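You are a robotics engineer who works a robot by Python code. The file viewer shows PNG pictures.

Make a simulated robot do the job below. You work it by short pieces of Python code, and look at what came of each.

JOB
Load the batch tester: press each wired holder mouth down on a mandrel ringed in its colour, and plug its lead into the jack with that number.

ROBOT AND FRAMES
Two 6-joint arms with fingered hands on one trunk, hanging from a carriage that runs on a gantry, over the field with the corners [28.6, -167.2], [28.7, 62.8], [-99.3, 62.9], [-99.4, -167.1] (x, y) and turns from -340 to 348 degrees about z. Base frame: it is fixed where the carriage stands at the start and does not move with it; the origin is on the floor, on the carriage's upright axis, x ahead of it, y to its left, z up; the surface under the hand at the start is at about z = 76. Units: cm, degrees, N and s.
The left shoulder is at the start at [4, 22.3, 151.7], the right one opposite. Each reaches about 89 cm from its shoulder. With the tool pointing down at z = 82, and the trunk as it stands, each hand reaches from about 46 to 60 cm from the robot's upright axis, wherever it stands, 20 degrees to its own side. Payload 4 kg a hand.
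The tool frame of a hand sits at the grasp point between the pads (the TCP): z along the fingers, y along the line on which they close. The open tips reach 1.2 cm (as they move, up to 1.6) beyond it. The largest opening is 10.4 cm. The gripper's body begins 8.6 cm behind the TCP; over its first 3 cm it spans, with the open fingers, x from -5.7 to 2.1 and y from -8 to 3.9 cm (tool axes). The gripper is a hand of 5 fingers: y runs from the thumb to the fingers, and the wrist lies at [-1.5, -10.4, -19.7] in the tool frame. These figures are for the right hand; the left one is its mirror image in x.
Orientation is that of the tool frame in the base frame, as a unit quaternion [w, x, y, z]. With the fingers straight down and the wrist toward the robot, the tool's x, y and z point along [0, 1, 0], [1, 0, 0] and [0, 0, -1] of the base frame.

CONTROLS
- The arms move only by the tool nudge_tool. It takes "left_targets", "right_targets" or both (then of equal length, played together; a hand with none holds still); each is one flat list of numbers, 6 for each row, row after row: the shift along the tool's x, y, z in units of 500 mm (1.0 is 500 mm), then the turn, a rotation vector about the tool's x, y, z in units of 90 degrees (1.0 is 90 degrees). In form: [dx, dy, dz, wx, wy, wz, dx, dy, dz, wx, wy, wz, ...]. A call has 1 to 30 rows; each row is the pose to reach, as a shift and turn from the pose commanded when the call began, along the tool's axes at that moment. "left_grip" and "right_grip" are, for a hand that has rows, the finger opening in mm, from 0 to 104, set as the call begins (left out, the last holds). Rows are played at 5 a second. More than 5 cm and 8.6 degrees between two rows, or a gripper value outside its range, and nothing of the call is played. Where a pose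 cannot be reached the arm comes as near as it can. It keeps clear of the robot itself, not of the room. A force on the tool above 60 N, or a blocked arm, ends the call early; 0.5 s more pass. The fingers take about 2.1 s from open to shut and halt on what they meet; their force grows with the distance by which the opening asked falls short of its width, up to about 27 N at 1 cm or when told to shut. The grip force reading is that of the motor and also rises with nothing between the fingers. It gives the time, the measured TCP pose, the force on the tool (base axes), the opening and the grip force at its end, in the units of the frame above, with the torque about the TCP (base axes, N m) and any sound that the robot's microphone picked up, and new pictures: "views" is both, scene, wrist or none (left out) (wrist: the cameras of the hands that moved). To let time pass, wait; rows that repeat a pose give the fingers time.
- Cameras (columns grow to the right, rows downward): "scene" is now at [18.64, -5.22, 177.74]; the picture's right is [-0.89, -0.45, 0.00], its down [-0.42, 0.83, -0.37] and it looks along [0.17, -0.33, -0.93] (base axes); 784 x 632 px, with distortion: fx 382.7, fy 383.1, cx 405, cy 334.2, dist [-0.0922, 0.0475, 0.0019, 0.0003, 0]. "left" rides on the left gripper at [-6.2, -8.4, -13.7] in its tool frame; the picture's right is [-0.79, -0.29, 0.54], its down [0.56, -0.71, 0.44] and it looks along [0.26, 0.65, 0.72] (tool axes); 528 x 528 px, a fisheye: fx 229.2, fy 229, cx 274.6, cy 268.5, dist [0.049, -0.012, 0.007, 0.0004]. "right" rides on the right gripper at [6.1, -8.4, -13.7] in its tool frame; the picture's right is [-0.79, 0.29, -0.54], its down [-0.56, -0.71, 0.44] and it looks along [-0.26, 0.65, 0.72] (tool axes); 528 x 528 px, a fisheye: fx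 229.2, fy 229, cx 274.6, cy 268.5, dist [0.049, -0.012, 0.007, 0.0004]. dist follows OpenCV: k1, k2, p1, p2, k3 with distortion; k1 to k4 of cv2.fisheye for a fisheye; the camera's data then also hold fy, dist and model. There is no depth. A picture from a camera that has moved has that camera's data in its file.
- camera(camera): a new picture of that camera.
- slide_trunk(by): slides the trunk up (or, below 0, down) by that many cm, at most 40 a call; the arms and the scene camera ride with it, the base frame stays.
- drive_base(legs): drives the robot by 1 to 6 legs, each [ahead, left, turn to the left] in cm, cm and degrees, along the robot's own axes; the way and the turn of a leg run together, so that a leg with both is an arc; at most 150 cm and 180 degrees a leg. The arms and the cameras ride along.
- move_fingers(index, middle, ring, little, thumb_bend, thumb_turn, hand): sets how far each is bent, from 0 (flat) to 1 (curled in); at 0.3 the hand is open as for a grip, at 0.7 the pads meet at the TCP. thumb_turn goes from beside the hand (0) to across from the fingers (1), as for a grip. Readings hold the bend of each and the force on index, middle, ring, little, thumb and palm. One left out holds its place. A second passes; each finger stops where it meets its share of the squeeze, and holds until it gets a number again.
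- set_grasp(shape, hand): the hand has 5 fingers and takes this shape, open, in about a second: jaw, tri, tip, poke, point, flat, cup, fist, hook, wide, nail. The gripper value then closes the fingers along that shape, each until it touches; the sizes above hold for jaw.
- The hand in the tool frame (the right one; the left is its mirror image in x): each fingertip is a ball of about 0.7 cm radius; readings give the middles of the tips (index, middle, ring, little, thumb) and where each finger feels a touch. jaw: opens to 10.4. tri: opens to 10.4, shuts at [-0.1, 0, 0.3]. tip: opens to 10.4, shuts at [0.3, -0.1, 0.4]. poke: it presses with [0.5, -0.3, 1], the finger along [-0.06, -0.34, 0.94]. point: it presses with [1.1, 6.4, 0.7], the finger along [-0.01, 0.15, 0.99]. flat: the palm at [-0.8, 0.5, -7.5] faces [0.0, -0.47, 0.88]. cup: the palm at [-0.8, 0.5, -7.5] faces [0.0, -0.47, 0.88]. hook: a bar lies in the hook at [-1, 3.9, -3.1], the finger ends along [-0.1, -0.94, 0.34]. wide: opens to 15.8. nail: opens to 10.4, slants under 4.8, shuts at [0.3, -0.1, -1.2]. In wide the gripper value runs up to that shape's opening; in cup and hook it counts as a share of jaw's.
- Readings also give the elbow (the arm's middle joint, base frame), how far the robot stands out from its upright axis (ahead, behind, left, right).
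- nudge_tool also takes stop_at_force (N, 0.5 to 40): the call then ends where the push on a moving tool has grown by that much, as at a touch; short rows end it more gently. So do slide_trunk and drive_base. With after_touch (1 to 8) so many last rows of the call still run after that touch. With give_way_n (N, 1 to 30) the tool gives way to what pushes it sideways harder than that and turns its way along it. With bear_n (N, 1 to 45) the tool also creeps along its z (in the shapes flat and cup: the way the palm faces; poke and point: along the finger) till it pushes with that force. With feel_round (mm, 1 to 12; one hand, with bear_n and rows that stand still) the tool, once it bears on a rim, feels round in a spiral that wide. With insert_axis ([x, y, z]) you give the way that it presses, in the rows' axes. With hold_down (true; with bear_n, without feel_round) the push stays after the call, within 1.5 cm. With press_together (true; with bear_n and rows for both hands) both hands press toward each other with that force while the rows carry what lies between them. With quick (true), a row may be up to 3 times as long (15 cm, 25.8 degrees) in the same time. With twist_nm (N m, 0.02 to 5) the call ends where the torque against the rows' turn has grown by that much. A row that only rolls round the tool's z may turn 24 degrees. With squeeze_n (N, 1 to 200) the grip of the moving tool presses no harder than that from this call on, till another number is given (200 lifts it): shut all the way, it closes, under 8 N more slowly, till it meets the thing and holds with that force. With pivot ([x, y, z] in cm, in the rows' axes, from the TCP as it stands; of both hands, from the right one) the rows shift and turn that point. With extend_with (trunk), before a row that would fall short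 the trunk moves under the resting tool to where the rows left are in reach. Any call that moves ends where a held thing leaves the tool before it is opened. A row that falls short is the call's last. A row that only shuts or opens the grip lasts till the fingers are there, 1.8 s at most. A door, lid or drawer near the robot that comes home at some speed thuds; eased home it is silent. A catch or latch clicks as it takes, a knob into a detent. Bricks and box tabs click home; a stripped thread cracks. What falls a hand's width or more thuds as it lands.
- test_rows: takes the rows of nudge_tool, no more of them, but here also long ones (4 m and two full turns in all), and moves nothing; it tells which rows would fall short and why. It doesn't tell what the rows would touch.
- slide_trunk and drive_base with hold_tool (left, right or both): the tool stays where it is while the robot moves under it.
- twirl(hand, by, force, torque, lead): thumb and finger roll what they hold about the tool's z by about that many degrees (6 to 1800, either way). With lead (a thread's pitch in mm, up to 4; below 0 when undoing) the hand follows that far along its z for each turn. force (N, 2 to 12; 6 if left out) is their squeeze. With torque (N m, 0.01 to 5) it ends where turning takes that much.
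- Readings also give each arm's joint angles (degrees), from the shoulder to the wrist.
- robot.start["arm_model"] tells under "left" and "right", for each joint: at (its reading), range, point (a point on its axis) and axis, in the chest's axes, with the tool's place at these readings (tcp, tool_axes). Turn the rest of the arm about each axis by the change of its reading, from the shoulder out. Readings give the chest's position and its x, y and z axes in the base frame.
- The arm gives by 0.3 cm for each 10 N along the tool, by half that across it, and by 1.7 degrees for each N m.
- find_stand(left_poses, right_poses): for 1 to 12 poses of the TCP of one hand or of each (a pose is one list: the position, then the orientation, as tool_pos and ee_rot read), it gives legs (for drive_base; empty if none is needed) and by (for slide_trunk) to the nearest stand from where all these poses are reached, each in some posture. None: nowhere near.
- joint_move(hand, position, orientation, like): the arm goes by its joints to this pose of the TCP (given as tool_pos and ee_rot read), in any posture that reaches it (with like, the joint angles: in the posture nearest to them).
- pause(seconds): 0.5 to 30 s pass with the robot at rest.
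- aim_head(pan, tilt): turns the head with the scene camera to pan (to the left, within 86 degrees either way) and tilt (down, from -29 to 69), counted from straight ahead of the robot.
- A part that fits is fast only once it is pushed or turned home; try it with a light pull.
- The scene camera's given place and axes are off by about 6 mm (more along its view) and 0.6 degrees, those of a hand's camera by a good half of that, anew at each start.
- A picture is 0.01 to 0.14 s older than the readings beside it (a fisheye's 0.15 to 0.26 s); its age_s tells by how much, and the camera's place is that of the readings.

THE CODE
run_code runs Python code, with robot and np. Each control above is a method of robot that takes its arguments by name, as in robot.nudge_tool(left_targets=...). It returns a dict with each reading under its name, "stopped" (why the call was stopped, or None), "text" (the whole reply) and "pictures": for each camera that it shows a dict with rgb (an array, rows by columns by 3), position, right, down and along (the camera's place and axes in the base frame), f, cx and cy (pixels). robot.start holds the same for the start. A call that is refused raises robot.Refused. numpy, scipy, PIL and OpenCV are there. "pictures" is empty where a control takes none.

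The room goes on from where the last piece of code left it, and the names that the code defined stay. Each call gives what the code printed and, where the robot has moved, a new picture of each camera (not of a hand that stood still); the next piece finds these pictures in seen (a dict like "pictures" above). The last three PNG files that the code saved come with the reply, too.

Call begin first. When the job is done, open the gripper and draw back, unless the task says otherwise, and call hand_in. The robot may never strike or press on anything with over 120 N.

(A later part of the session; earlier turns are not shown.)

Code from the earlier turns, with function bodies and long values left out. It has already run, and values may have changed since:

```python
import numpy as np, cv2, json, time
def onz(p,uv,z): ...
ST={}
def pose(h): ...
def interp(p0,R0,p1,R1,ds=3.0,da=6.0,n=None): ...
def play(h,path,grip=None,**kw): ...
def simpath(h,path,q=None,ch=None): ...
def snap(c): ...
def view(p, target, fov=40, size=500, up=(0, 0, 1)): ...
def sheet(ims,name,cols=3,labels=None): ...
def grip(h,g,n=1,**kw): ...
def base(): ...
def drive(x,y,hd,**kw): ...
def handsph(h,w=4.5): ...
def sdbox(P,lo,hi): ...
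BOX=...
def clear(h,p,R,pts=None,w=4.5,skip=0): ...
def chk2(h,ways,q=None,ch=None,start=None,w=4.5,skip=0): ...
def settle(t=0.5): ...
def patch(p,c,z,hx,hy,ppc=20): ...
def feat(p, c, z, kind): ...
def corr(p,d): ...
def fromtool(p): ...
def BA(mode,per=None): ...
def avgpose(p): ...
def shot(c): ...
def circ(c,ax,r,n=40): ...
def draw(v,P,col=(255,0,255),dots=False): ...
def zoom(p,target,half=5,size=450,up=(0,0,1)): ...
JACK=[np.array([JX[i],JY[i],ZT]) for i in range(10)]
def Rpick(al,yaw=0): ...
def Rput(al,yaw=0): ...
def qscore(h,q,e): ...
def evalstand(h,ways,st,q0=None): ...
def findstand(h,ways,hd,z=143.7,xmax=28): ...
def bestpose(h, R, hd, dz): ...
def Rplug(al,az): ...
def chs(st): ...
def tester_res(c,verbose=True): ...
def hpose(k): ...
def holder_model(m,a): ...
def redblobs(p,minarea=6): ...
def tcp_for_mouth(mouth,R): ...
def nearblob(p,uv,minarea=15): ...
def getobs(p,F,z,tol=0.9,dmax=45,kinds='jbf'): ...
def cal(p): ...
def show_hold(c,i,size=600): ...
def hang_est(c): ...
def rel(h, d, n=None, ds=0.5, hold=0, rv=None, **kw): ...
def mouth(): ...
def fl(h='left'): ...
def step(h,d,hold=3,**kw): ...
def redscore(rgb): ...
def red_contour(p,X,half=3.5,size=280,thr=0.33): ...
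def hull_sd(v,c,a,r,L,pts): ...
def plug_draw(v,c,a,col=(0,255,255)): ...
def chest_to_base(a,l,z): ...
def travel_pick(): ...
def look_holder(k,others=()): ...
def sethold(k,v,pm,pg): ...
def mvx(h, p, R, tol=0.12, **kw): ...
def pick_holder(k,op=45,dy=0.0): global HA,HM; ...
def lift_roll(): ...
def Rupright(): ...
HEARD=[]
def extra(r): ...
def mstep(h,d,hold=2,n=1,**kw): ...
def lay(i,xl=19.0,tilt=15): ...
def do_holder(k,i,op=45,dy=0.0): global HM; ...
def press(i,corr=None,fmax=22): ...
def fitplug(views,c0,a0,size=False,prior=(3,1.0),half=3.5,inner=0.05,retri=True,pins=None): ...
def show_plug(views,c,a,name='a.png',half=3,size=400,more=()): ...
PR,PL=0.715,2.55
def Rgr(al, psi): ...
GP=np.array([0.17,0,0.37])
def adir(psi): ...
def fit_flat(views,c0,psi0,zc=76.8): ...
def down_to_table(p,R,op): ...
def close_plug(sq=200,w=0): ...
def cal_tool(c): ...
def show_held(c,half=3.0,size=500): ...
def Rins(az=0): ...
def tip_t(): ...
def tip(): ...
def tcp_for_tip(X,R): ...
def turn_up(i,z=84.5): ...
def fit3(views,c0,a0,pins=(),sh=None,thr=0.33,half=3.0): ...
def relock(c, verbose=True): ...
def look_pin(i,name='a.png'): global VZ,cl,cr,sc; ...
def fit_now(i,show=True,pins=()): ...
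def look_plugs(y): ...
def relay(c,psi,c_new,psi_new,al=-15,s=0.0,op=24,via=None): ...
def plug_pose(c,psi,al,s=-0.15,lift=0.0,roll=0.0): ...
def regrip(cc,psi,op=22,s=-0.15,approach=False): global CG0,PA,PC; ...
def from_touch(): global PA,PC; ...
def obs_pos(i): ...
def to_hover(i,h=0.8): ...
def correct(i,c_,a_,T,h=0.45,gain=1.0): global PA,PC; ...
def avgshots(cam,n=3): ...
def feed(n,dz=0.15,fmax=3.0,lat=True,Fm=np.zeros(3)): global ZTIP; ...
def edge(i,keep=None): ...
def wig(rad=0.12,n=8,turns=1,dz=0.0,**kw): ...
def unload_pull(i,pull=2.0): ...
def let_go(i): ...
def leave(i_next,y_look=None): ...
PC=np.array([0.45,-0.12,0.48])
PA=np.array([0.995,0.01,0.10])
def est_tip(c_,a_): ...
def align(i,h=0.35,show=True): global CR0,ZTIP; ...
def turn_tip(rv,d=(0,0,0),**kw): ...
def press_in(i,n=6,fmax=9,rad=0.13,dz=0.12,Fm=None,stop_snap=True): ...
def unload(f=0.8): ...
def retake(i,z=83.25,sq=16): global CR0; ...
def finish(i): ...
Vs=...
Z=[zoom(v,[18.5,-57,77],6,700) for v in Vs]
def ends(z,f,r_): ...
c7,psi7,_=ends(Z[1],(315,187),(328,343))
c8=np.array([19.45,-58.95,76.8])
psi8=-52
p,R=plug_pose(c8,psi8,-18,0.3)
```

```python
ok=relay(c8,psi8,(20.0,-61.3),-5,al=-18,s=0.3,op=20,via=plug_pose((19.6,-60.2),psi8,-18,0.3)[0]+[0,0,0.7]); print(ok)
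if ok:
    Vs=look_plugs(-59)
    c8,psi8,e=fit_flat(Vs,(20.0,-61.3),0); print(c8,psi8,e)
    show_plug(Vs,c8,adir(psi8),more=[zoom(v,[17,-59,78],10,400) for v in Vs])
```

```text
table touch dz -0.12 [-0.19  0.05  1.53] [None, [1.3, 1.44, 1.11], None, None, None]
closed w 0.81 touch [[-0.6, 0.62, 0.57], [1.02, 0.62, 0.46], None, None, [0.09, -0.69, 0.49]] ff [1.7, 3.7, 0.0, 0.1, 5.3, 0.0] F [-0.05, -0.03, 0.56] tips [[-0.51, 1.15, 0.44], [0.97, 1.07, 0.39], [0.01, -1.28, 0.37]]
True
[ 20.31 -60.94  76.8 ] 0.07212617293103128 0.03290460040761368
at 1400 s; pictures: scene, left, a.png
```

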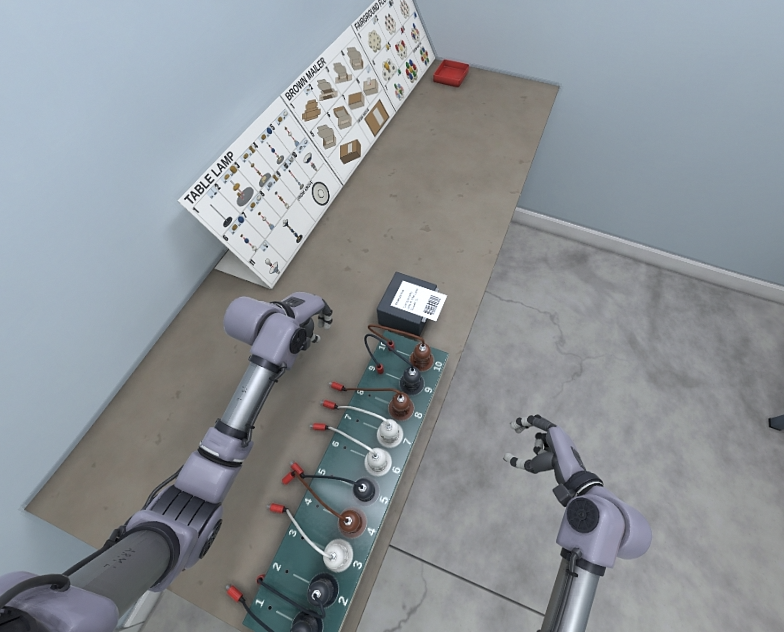

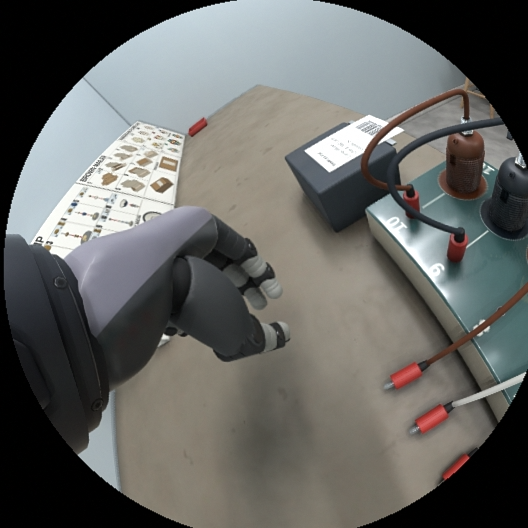

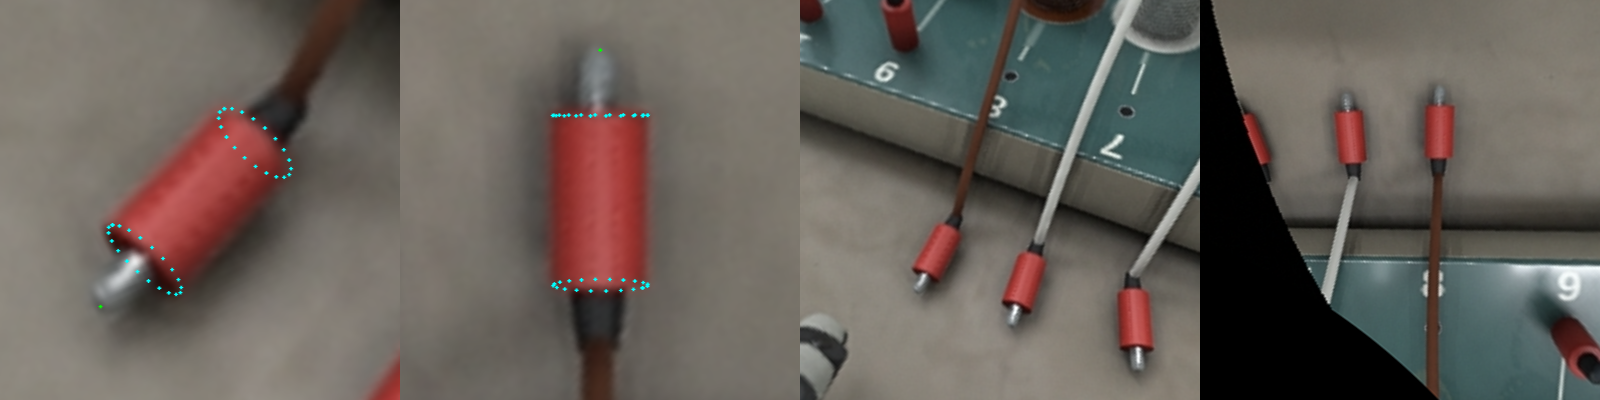

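```python
def take(c,psi,sq=10,op=22,s=-0.3):
    global PC,PA
    ok=regrip(c,psi,op=op,s=s,approach=True)
    if not ok: print('regrip failed'); return False
    if not close_plug(sq): print('not held'); return False
    r=rel('left',[0,0,1.5],ds=0.4,hold=2); T=r.get('left_touch'); print('lifted',T,ST['left_finger forces'])
    PC=np.array([0.15-s,-0.13,0.55]); PA=np.array([0.997,-0.02,0.07])
    return T is not None and T[0] is not None and T[1] is not None and T[4] is not None and max(T[j][2] for j in(0,1,4))<0.66
def carry(i):
    r=rel('left',[0.5,np.clip(JACK[i][1]-pose('left')[0][1],-1.5,1.5),1.0],ds=0.5,stop_at_force=4)
    if r['stopped'] or not to_hover(i): return False
    d,r=align(i,0.45,False)
    if r['stopped']: return False
    d,r=align(i,0.3)
    return not r['stopped']
if take(c8,psi8): print(carry(7))
```

```text
table touch dz 0.06 [-0.06 -0.13  1.3 ] [None, None, None, None, [-0.42, -2.16, 1.24]]
closed w 0.96 touch [[-0.58, 0.91, 0.51], [0.89, 0.78, 0.51], None, None, [0.03, -0.69, 0.43]] ff [4.8, 6.0, 0.1, 0.0, 11.6, 0.0] F [-0.29, 0.25, 2.03] tips [[-0.69, 1.34, 0.42], [1.04, 1.18, 0.5], [-0.04, -1.25, 0.31]]
lifted [[-0.59, 0.83, 0.4], [0.87, 0.64, 0.46], None, None, [-0.05, -0.64, 0.47]] [4.3, 5.1, 0.0, 0.0, 9.9, 0.0]
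hover [0.02 0.04 0.86] [[-0.6, 0.81, 0.5], [0.93, 0.65, 0.56], None, None, [0.1, -0.73, 0.44]] [4.3, 5.0, 0.1, 0.0, 9.2, 0.0]
relock right 4 [-0.12  0.07 -0.06 -0.03 -0.02  0.01]
relock scene 13 [-0.    0.01  0.    0.01  0.   -0.  ]
centre [ 11.59 -60.88  83.89] axis [ 0.2   0.03 -0.98] tip-jack [ 0.29 -0.15  0.69] sd [0.06 0.04 0.07 0.06 0.05] shifts [ 0.    0.   -0.    0.   -0.01 -0.  ] in tool [0.64 0.11 0.71] [ 0.99 -0.05 -0.13]
tip est [-0.37 -0.18  0.63] axis [ 0.06  0.02 -1.  ] move [ 0.37  0.18 -0.18]
relock right 4 [-0.12  0.07 -0.06 -0.03 -0.02  0.01]
relock scene 13 [0.   0.01 0.01 0.01 0.   0.  ]
centre [ 11.98 -60.74  83.74] axis [ 0.08  0.   -1.  ] tip-jack [ 0.42 -0.08  0.5 ] sd [0.05 0.04 0.06 0.05 0.03] shifts [ 0.  0. -0.  0. -0.  0.] in tool [0.64 0.05 0.69] [ 1.   -0.01 -0.01]
tip est [ 0.05 -0.07  0.49] axis [ 0.03  0.   -1.  ] move [-0.05  0.07 -0.19]
True
at 1430 s; pictures: scene, right, left, a.png
```

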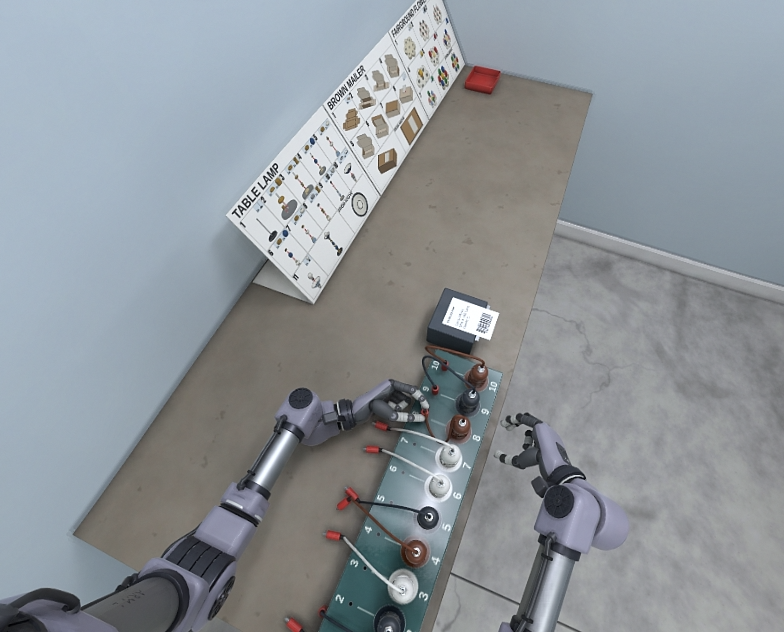

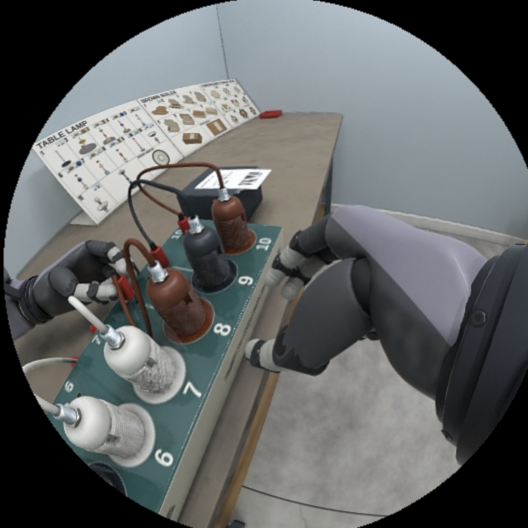

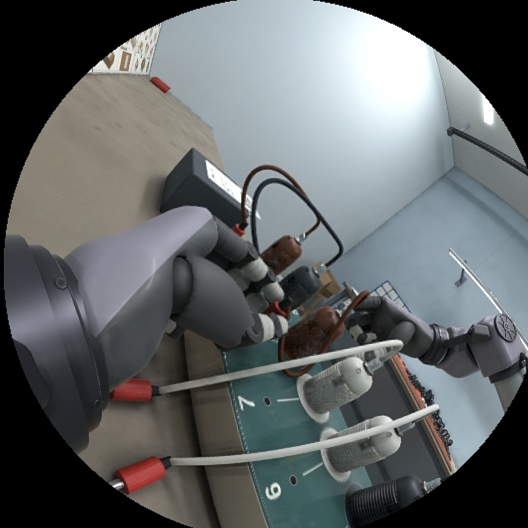

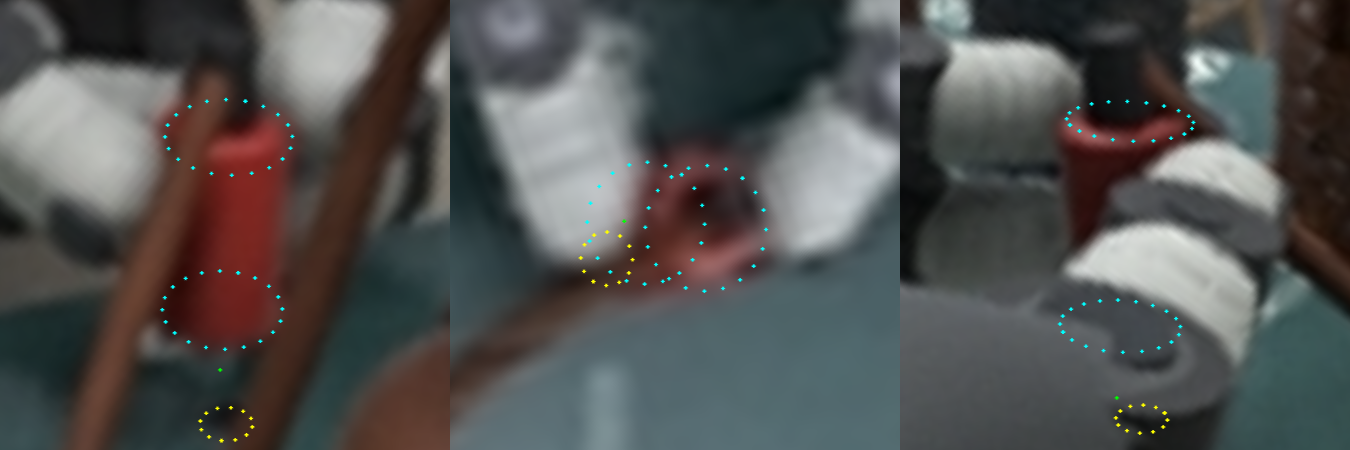

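```python
print(ST['left_force'],edge(7))
Fm,r=feed(7,dz=0.12,fmax=2.3)
if not r['stopped']: press_in(7,3,fmax=4.5)
```

```text
[0.4, -0.2, -1.0] (np.int64(469), (np.int64(234), np.int64(361)), (np.int64(325), np.int64(329)))
cmd 0.18 tcp z 84.16 F [ 0.38  0.06 -0.15] T [0.01, 0.03, 0.03] ff [4.4, 4.9, 0.0, 0.0, 9.4] tz [0.43, 0.61, 0.48]
cmd 0.06 tcp z 84.11 F [ 0.16 -0.04 -0.18] T [0.02, -0.02, 0.02] ff [4.3, 4.9, 0.0, 0.0, 9.4] tz [0.49, 0.61, 0.47]
cmd -0.06 tcp z 83.91 F [ 0.27 -0.15 -0.2 ] T [0.0, 0.0, 0.0] ff [4.3, 5.1, 0.0, 0.1, 9.4] tz [0.5, 0.65, 0.51]
cmd -0.18 tcp z 83.72 F [ 0.11 -0.15  0.54] T [-0.02, 0.01, 0.01] ff [4.6, 5.0, 0.0, 0.0, 9.4] tz [0.51, 0.61, 0.53]
cmd -0.30 tcp z 83.68 F [ 0.47 -0.65  2.78] T [-0.03, 0.0, -0.02] ff [5.1, 4.9, 0.2, 0.0, 9.4] tz [0.58, 0.62, 0.51]
[ 12.51 -60.79  83.63] [ 0.79 -0.59  3.02] ff [4.6, 5.6, 0.0, 0.1, 8.7] tz [0.56, 0.49, 0.43] edge 452 top 320 bot None
[ 12.59 -60.68  83.56] [ 0.61 -0.8   3.25] ff [4.8, 5.4, 0.1, 0.0, 8.6] tz [0.5, 0.58, 0.46] edge 452 top 311 bot None
[ 12.68 -60.62  83.42] [ 0.03 -1.12  3.05] ff [4.8, 5.2, 0.0, 0.1, 8.4] tz [0.48, 0.6, 0.5] edge 440 top 319 bot None
at 1443 s; pictures: scene, left, b.png
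```

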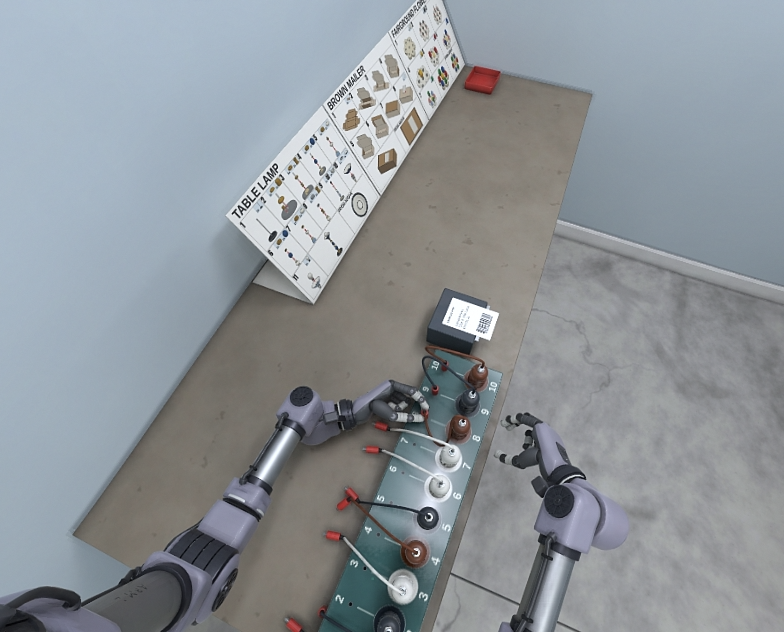

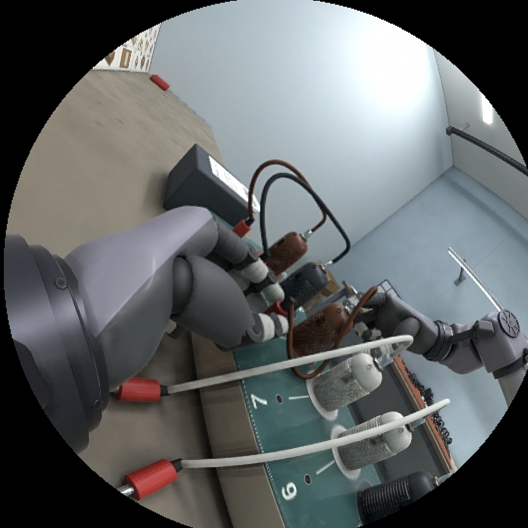

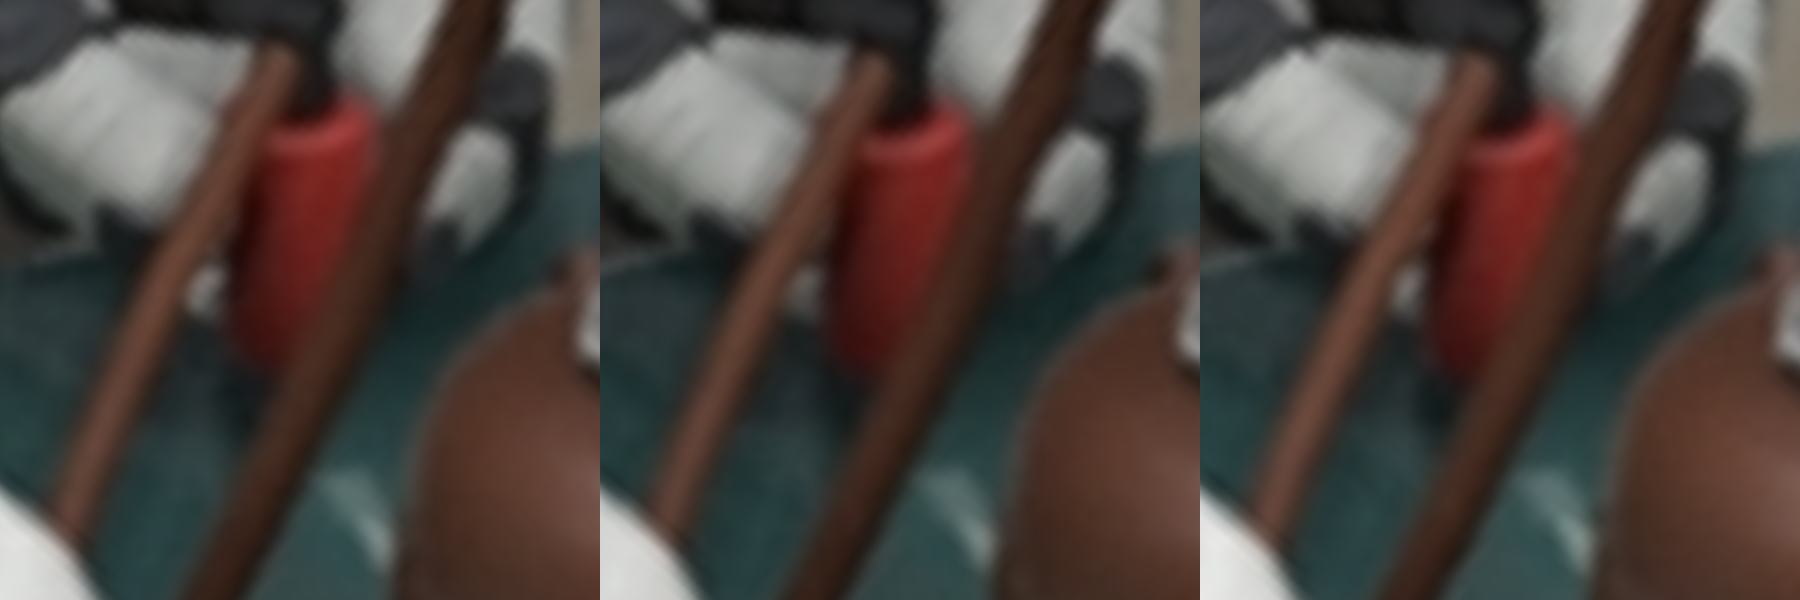

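```python
press_in(7,2,fmax=4.5)
print(pose('left')[0])
if retake(7): print(press_in(7,9,fmax=10.5))
```

```text
[ 12.68 -60.65  83.38] [ 0.3  -0.86  3.88] ff [4.9, 5.2, 0.0, 0.0, 9.3] tz [0.55, 0.58, 0.52] edge 450 top 312 bot 315
[ 12.65 -60.85  83.26] [1.11 0.19 6.52] ff [5.0, 4.6, 0.0, 0.1, 9.8] tz [0.49, 0.64, 0.52] edge 442 top 326 bot 271
[ 12.65 -60.85  83.26]
unloaded [ 0.31 -0.5   0.86] (np.int64(453), (np.int64(247), np.int64(385)), (np.int64(299), np.int64(312)))
free (np.int64(457), (np.int64(243), np.int64(393)), None) None
retake move [-0.32 -0.05 -0.1 ] [ 0.86 -1.99  0.21]
(np.int64(456), (np.int64(242), np.int64(393)), None)
closed w 0.94 touch [[-0.6, 0.7, 0.37], [1.01, 0.58, 0.43], None, None, [-0.03, -0.83, 0.25]] ff [8.0, 6.0, 0.1, 0.1, 14.4, 0.0] F [-0.18, -0.01, -0.08] tips [[-0.65, 1.16, 0.47], [1.02, 1.04, 0.31], [-0.02, -1.18, 0.3]]
[ 0.12 -0.14 -0.35] (np.int64(462), (np.int64(247), np.int64(382)), None)
[ 12.35 -60.82  83.26] [ 0.56 -0.04  3.14] ff [8.4, 6.3, 0.0, 0.2, 14.7] tz [0.31, 0.44, 0.17] edge 449 top 325 bot 318
[ 12.37 -60.83  83.22] [-0.2   0.3   5.41] ff [8.5, 5.8, 0.0, 0.0, 15.0] tz [0.4, 0.41, 0.28] edge 439 top 332 bot 290
[ 12.32 -60.88  83.17] [0.56 0.72 5.69] ff [8.4, 5.7, 0.1, 0.1, 15.7] tz [0.45, 0.38, 0.33] edge 441 top 339 bot 295
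[ 12.35 -60.97  83.05] [-0.76  0.56  7.83] ff [8.5, 5.4, 0.0, 0.1, 15.6] tz [0.35, 0.4, 0.35] edge 436 top 336 bot 285
[ 12.32 -60.97  83.03] [-0.04  0.33 10.46] ff [8.5, 5.8, 0.1, 0.0, 15.6] tz [0.39, 0.39, 0.31] edge 430 top 339 bot 300
[ 12.29 -60.97  82.99] [ 1.1   0.45 10.37] ff [8.4, 6.1, 0.0, 0.1, 16.4] tz [0.35, 0.37, 0.31] edge 436 top 333 bot 298
[ 12.32 -61.05  82.85] [ 0.4   0.4  10.66] ff [8.1, 5.7, 0.1, 0.0, 15.7] tz [0.35, 0.4, 0.34] edge 422 top 331 bot 301
[ 12.34 -61.01  82.84] [ 0.88 -1.27  9.56] ff [8.4, 6.5, 0.1, 0.0, 15.1] tz [0.42, 0.53, 0.29] edge 425 top 328 bot 299
[ 12.35 -61.05  82.71] [ 1.85  2.06 14.18] ff [7.6, 5.7, 0.0, 0.1, 17.3] tz [0.58, 0.42, 0.41] edge 434 top 331 bot 300
False
at 1479 s; pictures: scene, left, b.png
```

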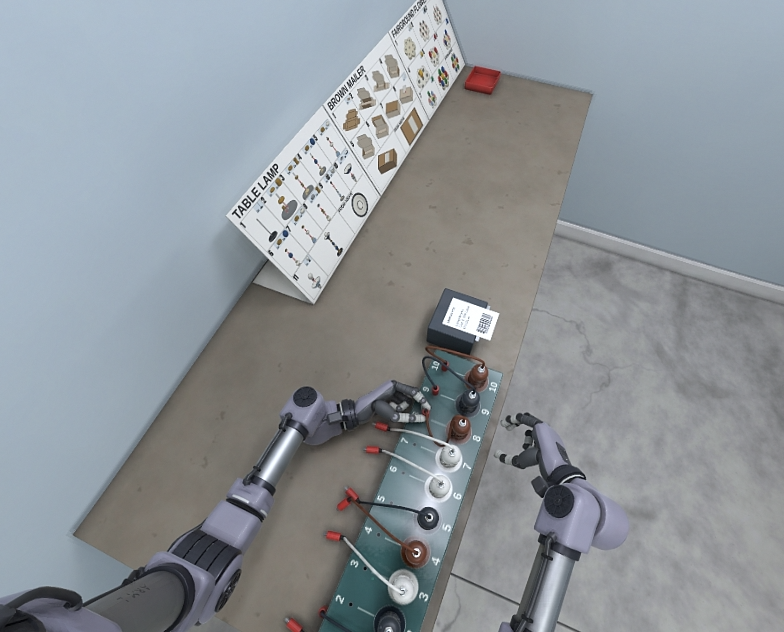

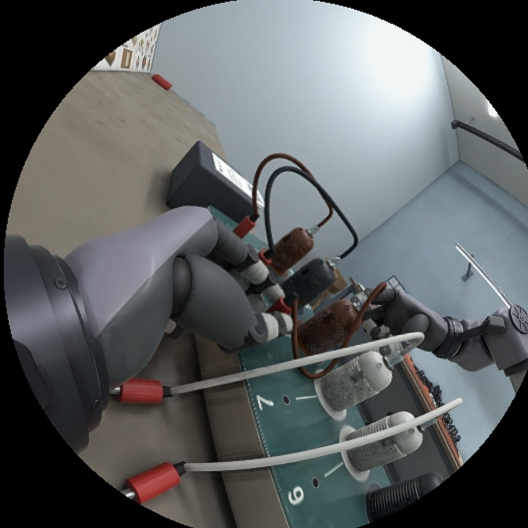

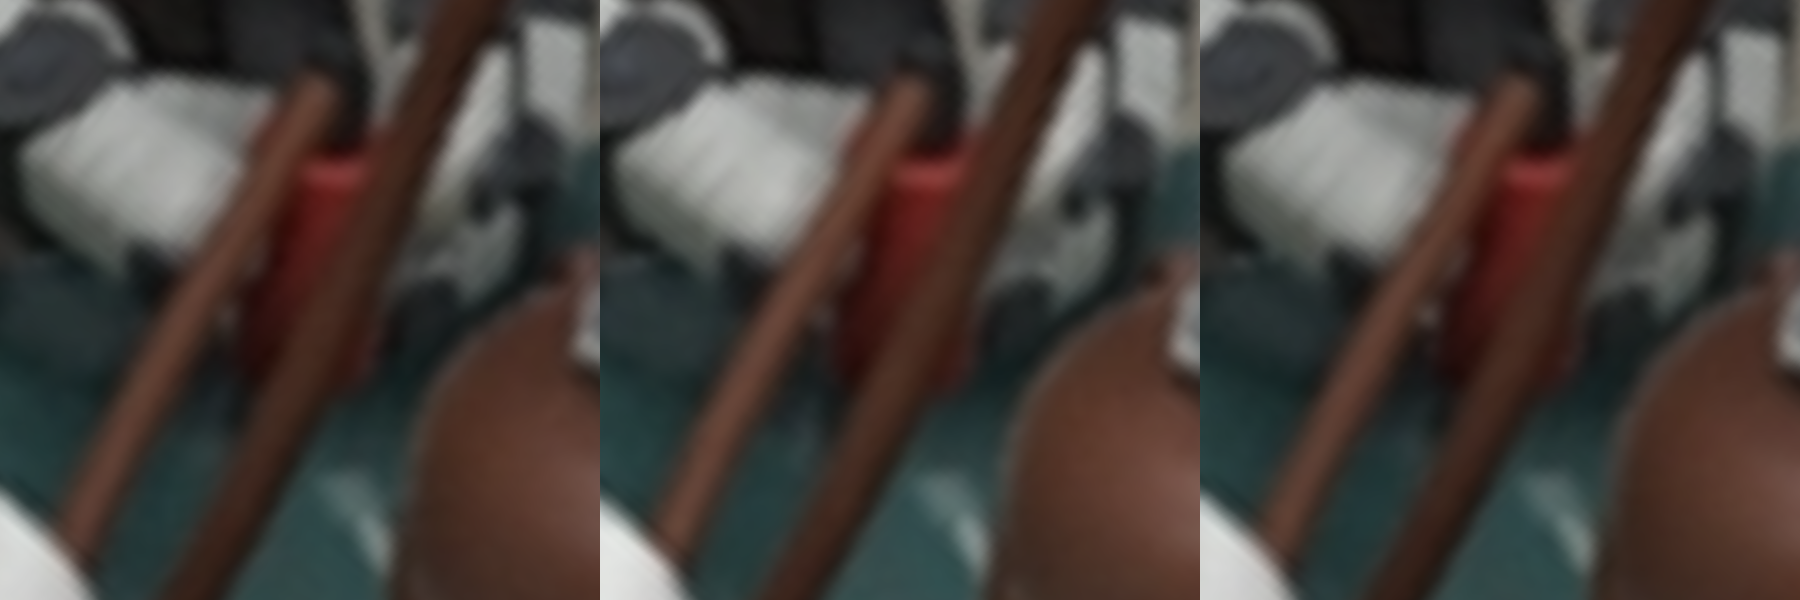

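```python
n0=len(HEARD)
r=rel('left',[-0.03,0.26,0.12],rv=[-2.5,0,0],n=3,hold=4); print(r['left_mean force'],pose('left')[0],edge(7))
if len(HEARD)==n0:
    print(press_in(7,4,fmax=10.5,Fm=np.array([0,0,r['left_mean force'][2]])))
```

```text
[2.28, -0.32, 10.61] [ 12.43 -60.91  82.86] (np.int64(437), (np.int64(250), np.int64(399)), (np.int64(242), np.int64(335)))
[ 12.45 -60.68  82.68] [1.27 0.18 8.05] ff [7.9, 7.9, 0.0, 0.0, 16.8] tz [0.48, 0.45, 0.48] edge 448 top 317 bot 265
[ 12.58 -60.87  82.7 ] [ 0.92 -0.4   8.25] ff [7.4, 8.6, 0.1, 0.0, 16.0] tz [0.49, 0.48, 0.43] edge 440 top 345 bot 293
[ 12.52 -60.78  82.48] [ 0.59 -0.92 10.64] ff [7.7, 10.0, 0.0, 0.0, 15.6] tz [0.47, 0.48, 0.41] edge 432 top 358 bot 289
   > heard snap
[ 12.49 -60.81  82.47] [ 0.29 -0.84  8.73] ff [8.0, 9.9, 0.1, 0.0, 16.0] tz [0.53, 0.35, 0.33] edge 433 top 338 bot 292
True
at 1491 s; pictures: scene, b.png
```

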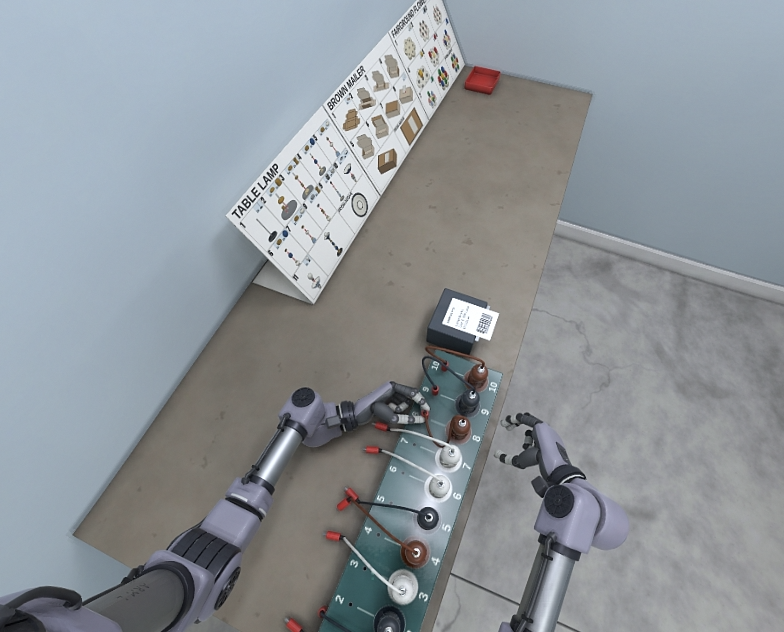

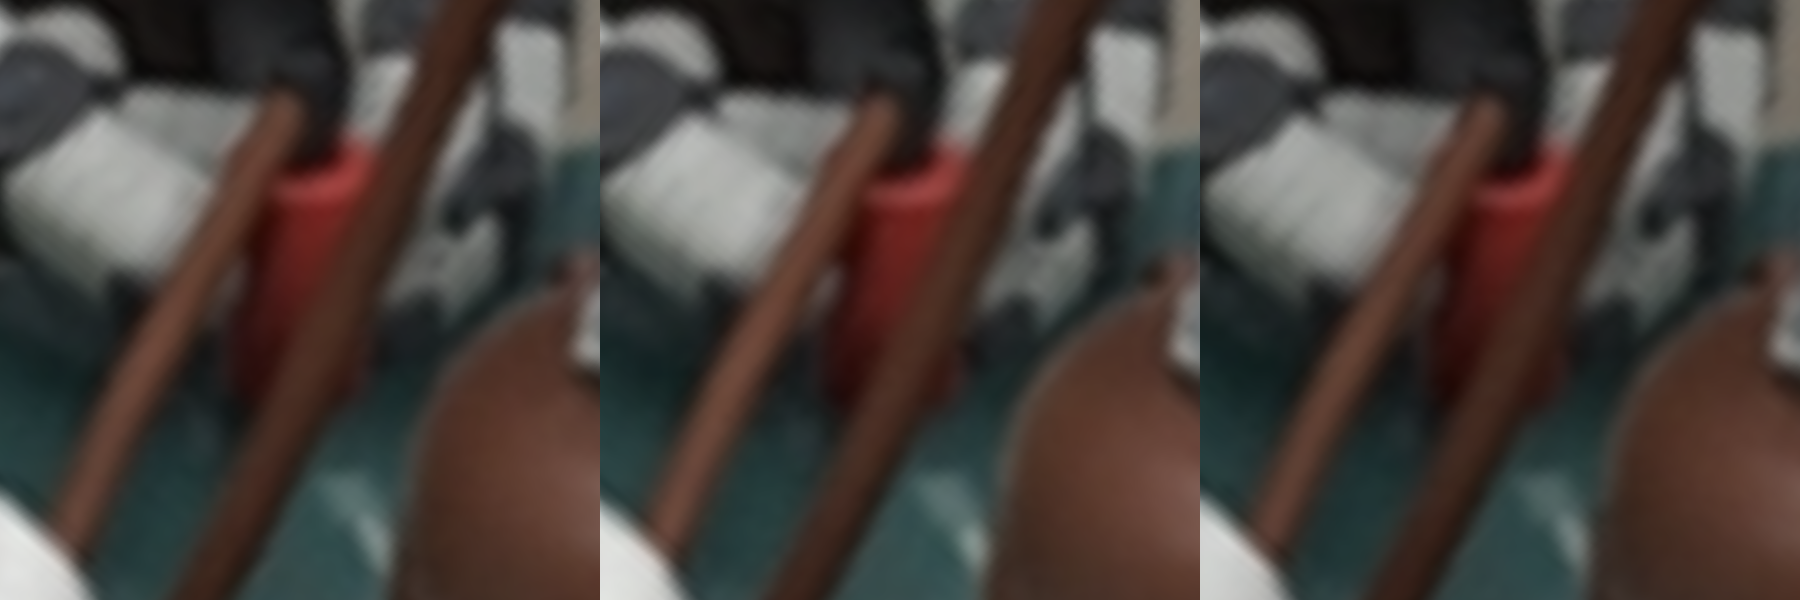

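```python
unload_pull(7,1.5); let_go(7)
```

```text
[ 12.5  -60.81  82.49] [-0.26 -0.68  6.48]
   [ 12.5  -60.61  82.56] [-0.74 -1.52 -0.15]
   [ 12.5  -60.61  82.55] [-0.27 -0.72 -0.24]
   [ 12.46 -60.63  82.58] [ 0.8  -0.31 -0.09]
   [ 12.47 -60.66  82.6 ] [-0.11  0.67 -0.26]
   [ 12.45 -60.81  82.75] [-0.3   0.36 -2.46]
  after pull (np.int64(454), (np.int64(288), np.int64(368)), (np.int64(263), np.int64(279))) [0.   0.75 0.54] (np.int64(449), (np.int64(288), np.int64(399)), (np.int64(257), np.int64(335)))
relock right 5 [-0.04  0.05 -0.01 -0.01 -0.01 -0.01]
relock scene 15 [0.   0.01 0.01 0.01 0.01 0.02]
relock left 3 [-0.05  0.03 -0.03 -0.01 -0.01  0.01]
at 1505 s; pictures: scene, left, a.png
```

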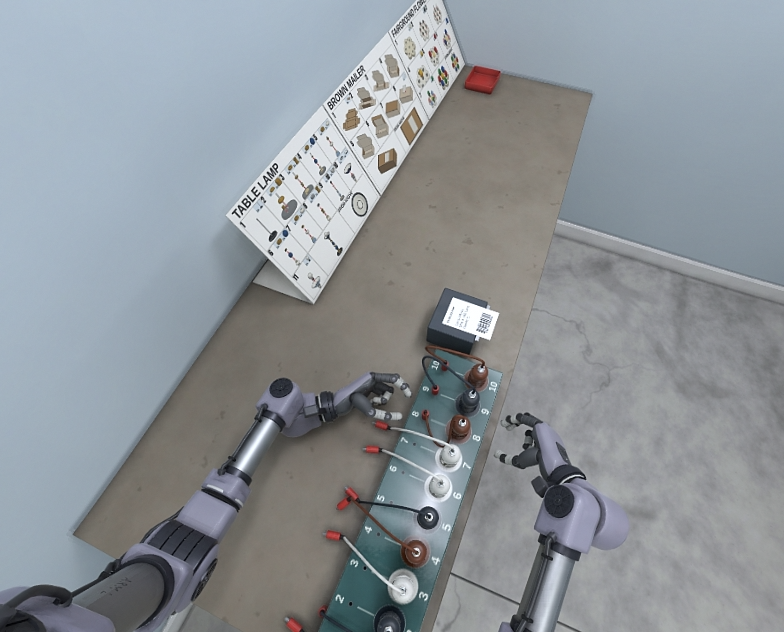

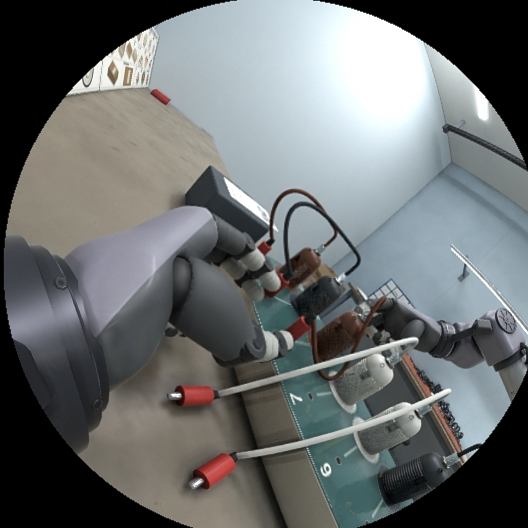

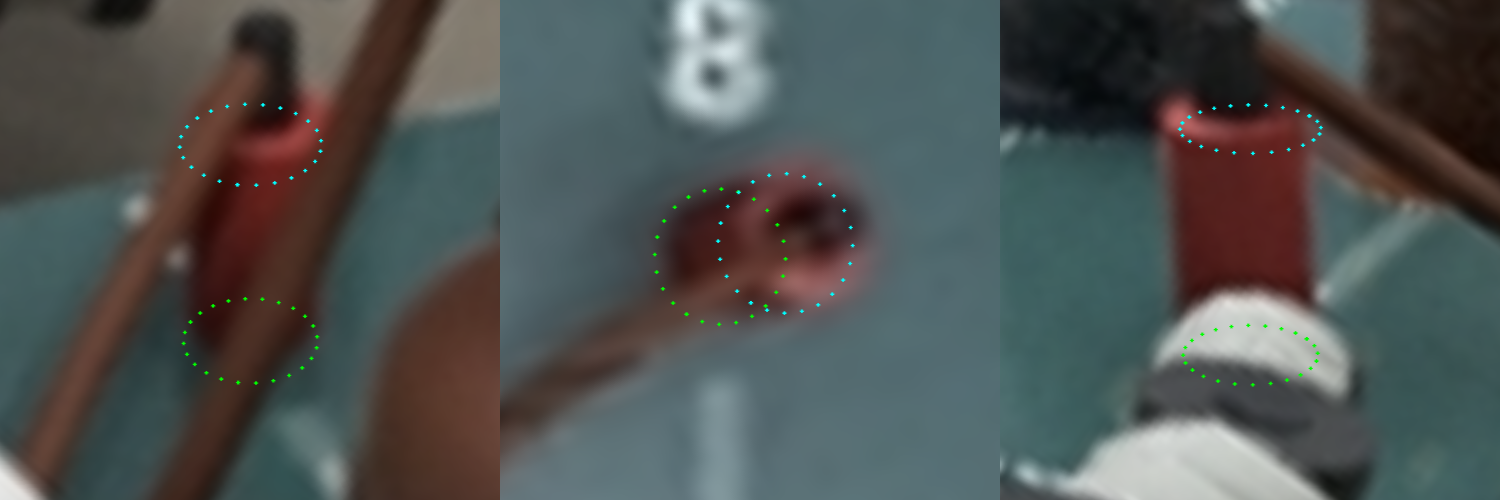

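```python
def turn_up(i,z=84.5):
    y=JACK[i][1]; p0,R0=pose('left'); R1=Rins()
    ways=[([18.2,(p0[1]+y)/2,79.8],Rgr(-12,-3)),([17.2,y,83],Rgr(-35,0)),([16.2,y,86],Rgr(-60,0)),(tcp_for_tip([14.0,y,z+0.7],R1),R1),(tcp_for_tip([JACK[i][0]+0.4,y,z],R1),R1)]
    path=[]
    for p,R in ways: p=np.array(p,float); path+=interp(p0,R0,p,R,0.8,4); p0,R0=p,R
    return play('left',path+[path[-1]],stop_at_force=6)
def carry(i):
    if not to_hover(i): return False
    d,r=align(i,0.45,False)
    if r['stopped']: return False
    d,r=align(i,0.3)
    return not r['stopped']
if leave(6):
    Vs=look_plugs(-54)
    c7,psi7,e=fit_flat(Vs,(19.95,-56.5),5); print(c7,psi7,e)
    show_plug(Vs,c7,adir(psi7),more=[zoom(v,[17,-54,78],10,400) for v in Vs])
```

```text
base [ -7.9 -10.9 -90. ]
[ 20.06 -56.56  76.8 ] 3.8668129917850234 0.027998104722874454
at 1523 s; pictures: scene, right, left, a.png
```

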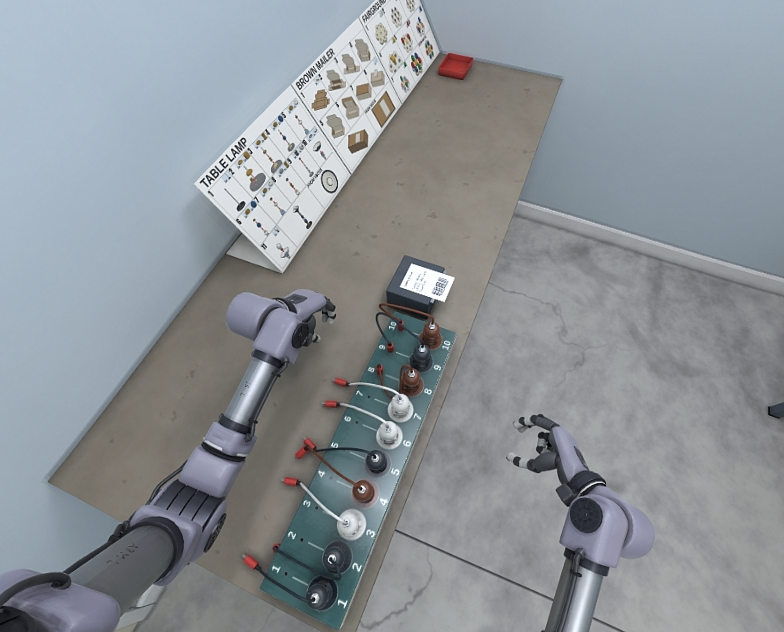

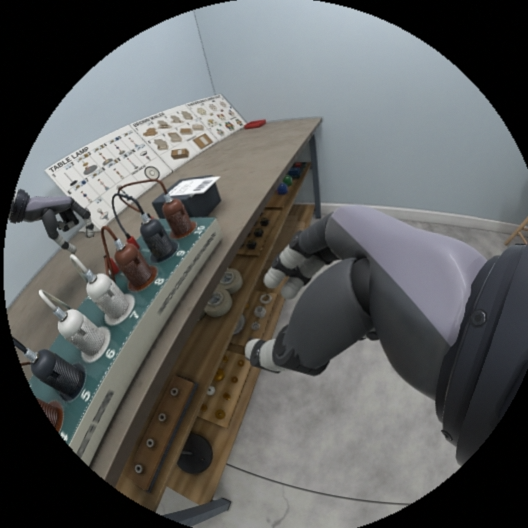

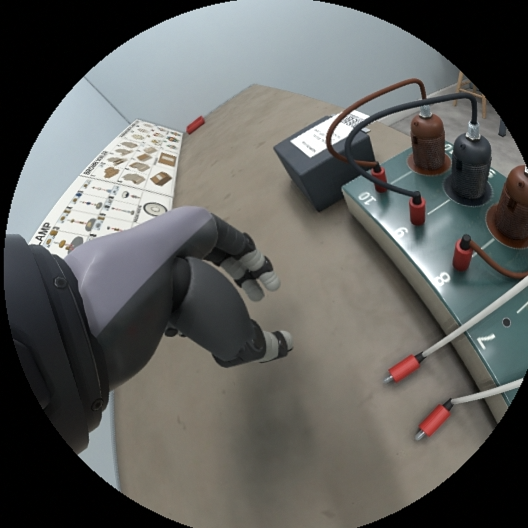

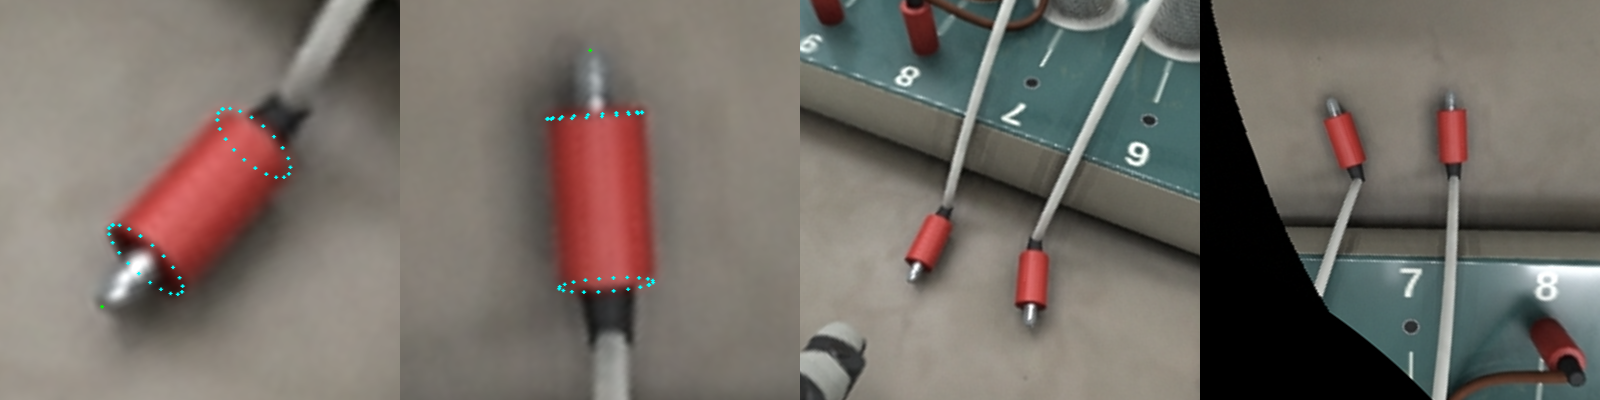

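```python
if take(c7,psi7): print(carry(6))
```

```text
table touch dz 0.07 [-0.69  0.42  3.35] [None, None, None, None, [-0.37, -2.18, 1.24]]
closed w 1.07 touch [[-0.68, 0.55, 0.48], [1.02, 0.57, 0.34], None, None, [-0.01, -0.91, 0.34]] ff [4.4, 3.6, 0.0, 0.0, 8.7, 0.0] F [-0.13, 0.21, 2.05] tips [[-0.55, 1.13, 0.42], [0.91, 1.13, 0.35], [0.04, -1.39, 0.35]]
lifted [[-0.7, 0.73, 0.48], [1.0, 0.55, 0.38], None, None, [0.02, -0.77, 0.31]] [4.5, 3.5, 0.0, 0.0, 8.3, 0.1]
hover [-0.06  0.13  0.72] [[-0.77, 0.53, 0.44], [0.99, 0.54, 0.42], None, None, [0.03, -0.9, 0.4]] [4.5, 3.0, 0.0, 0.1, 8.0, 0.1]
relock right 6 [-0.06  0.09 -0.05 -0.02  0.    0.02]
relock scene 16 [-0.    0.01  0.02  0.01  0.    0.02]
centre [ 11.74 -54.53  83.95] axis [ 0.16 -0.05 -0.99] tip-jack [0.34 0.01 0.73] sd [0.06 0.04 0.06 0.05 0.03] shifts [ 0.   -0.01 -0.    0.01  0.02  0.03] in tool [ 0.48 -0.13  0.53] [ 1.    0.03 -0.09]
tip est [-0.23  0.06  0.69] axis [ 0.05 -0.04 -1.  ] move [ 0.23 -0.06 -0.24]
relock right 6 [-0.06  0.09 -0.05 -0.02  0.    0.02]
relock scene 16 [-0.    0.01  0.02  0.01  0.    0.03]
centre [ 11.99 -54.57  83.77] axis [ 0.14 -0.07 -0.99] tip-jack [ 0.55 -0.07  0.56] sd [0.07 0.04 0.06 0.05 0.03] shifts [ 0.    0.    0.01 -0.01  0.03 -0.  ] in tool [ 0.52 -0.09  0.59] [ 1.    0.04 -0.07]
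tip est [ 0.03 -0.01  0.52] axis [ 0.04 -0.05 -1.  ] move [-0.03  0.01 -0.22]
True
at 1553 s; pictures: scene, right, left, a.png
```

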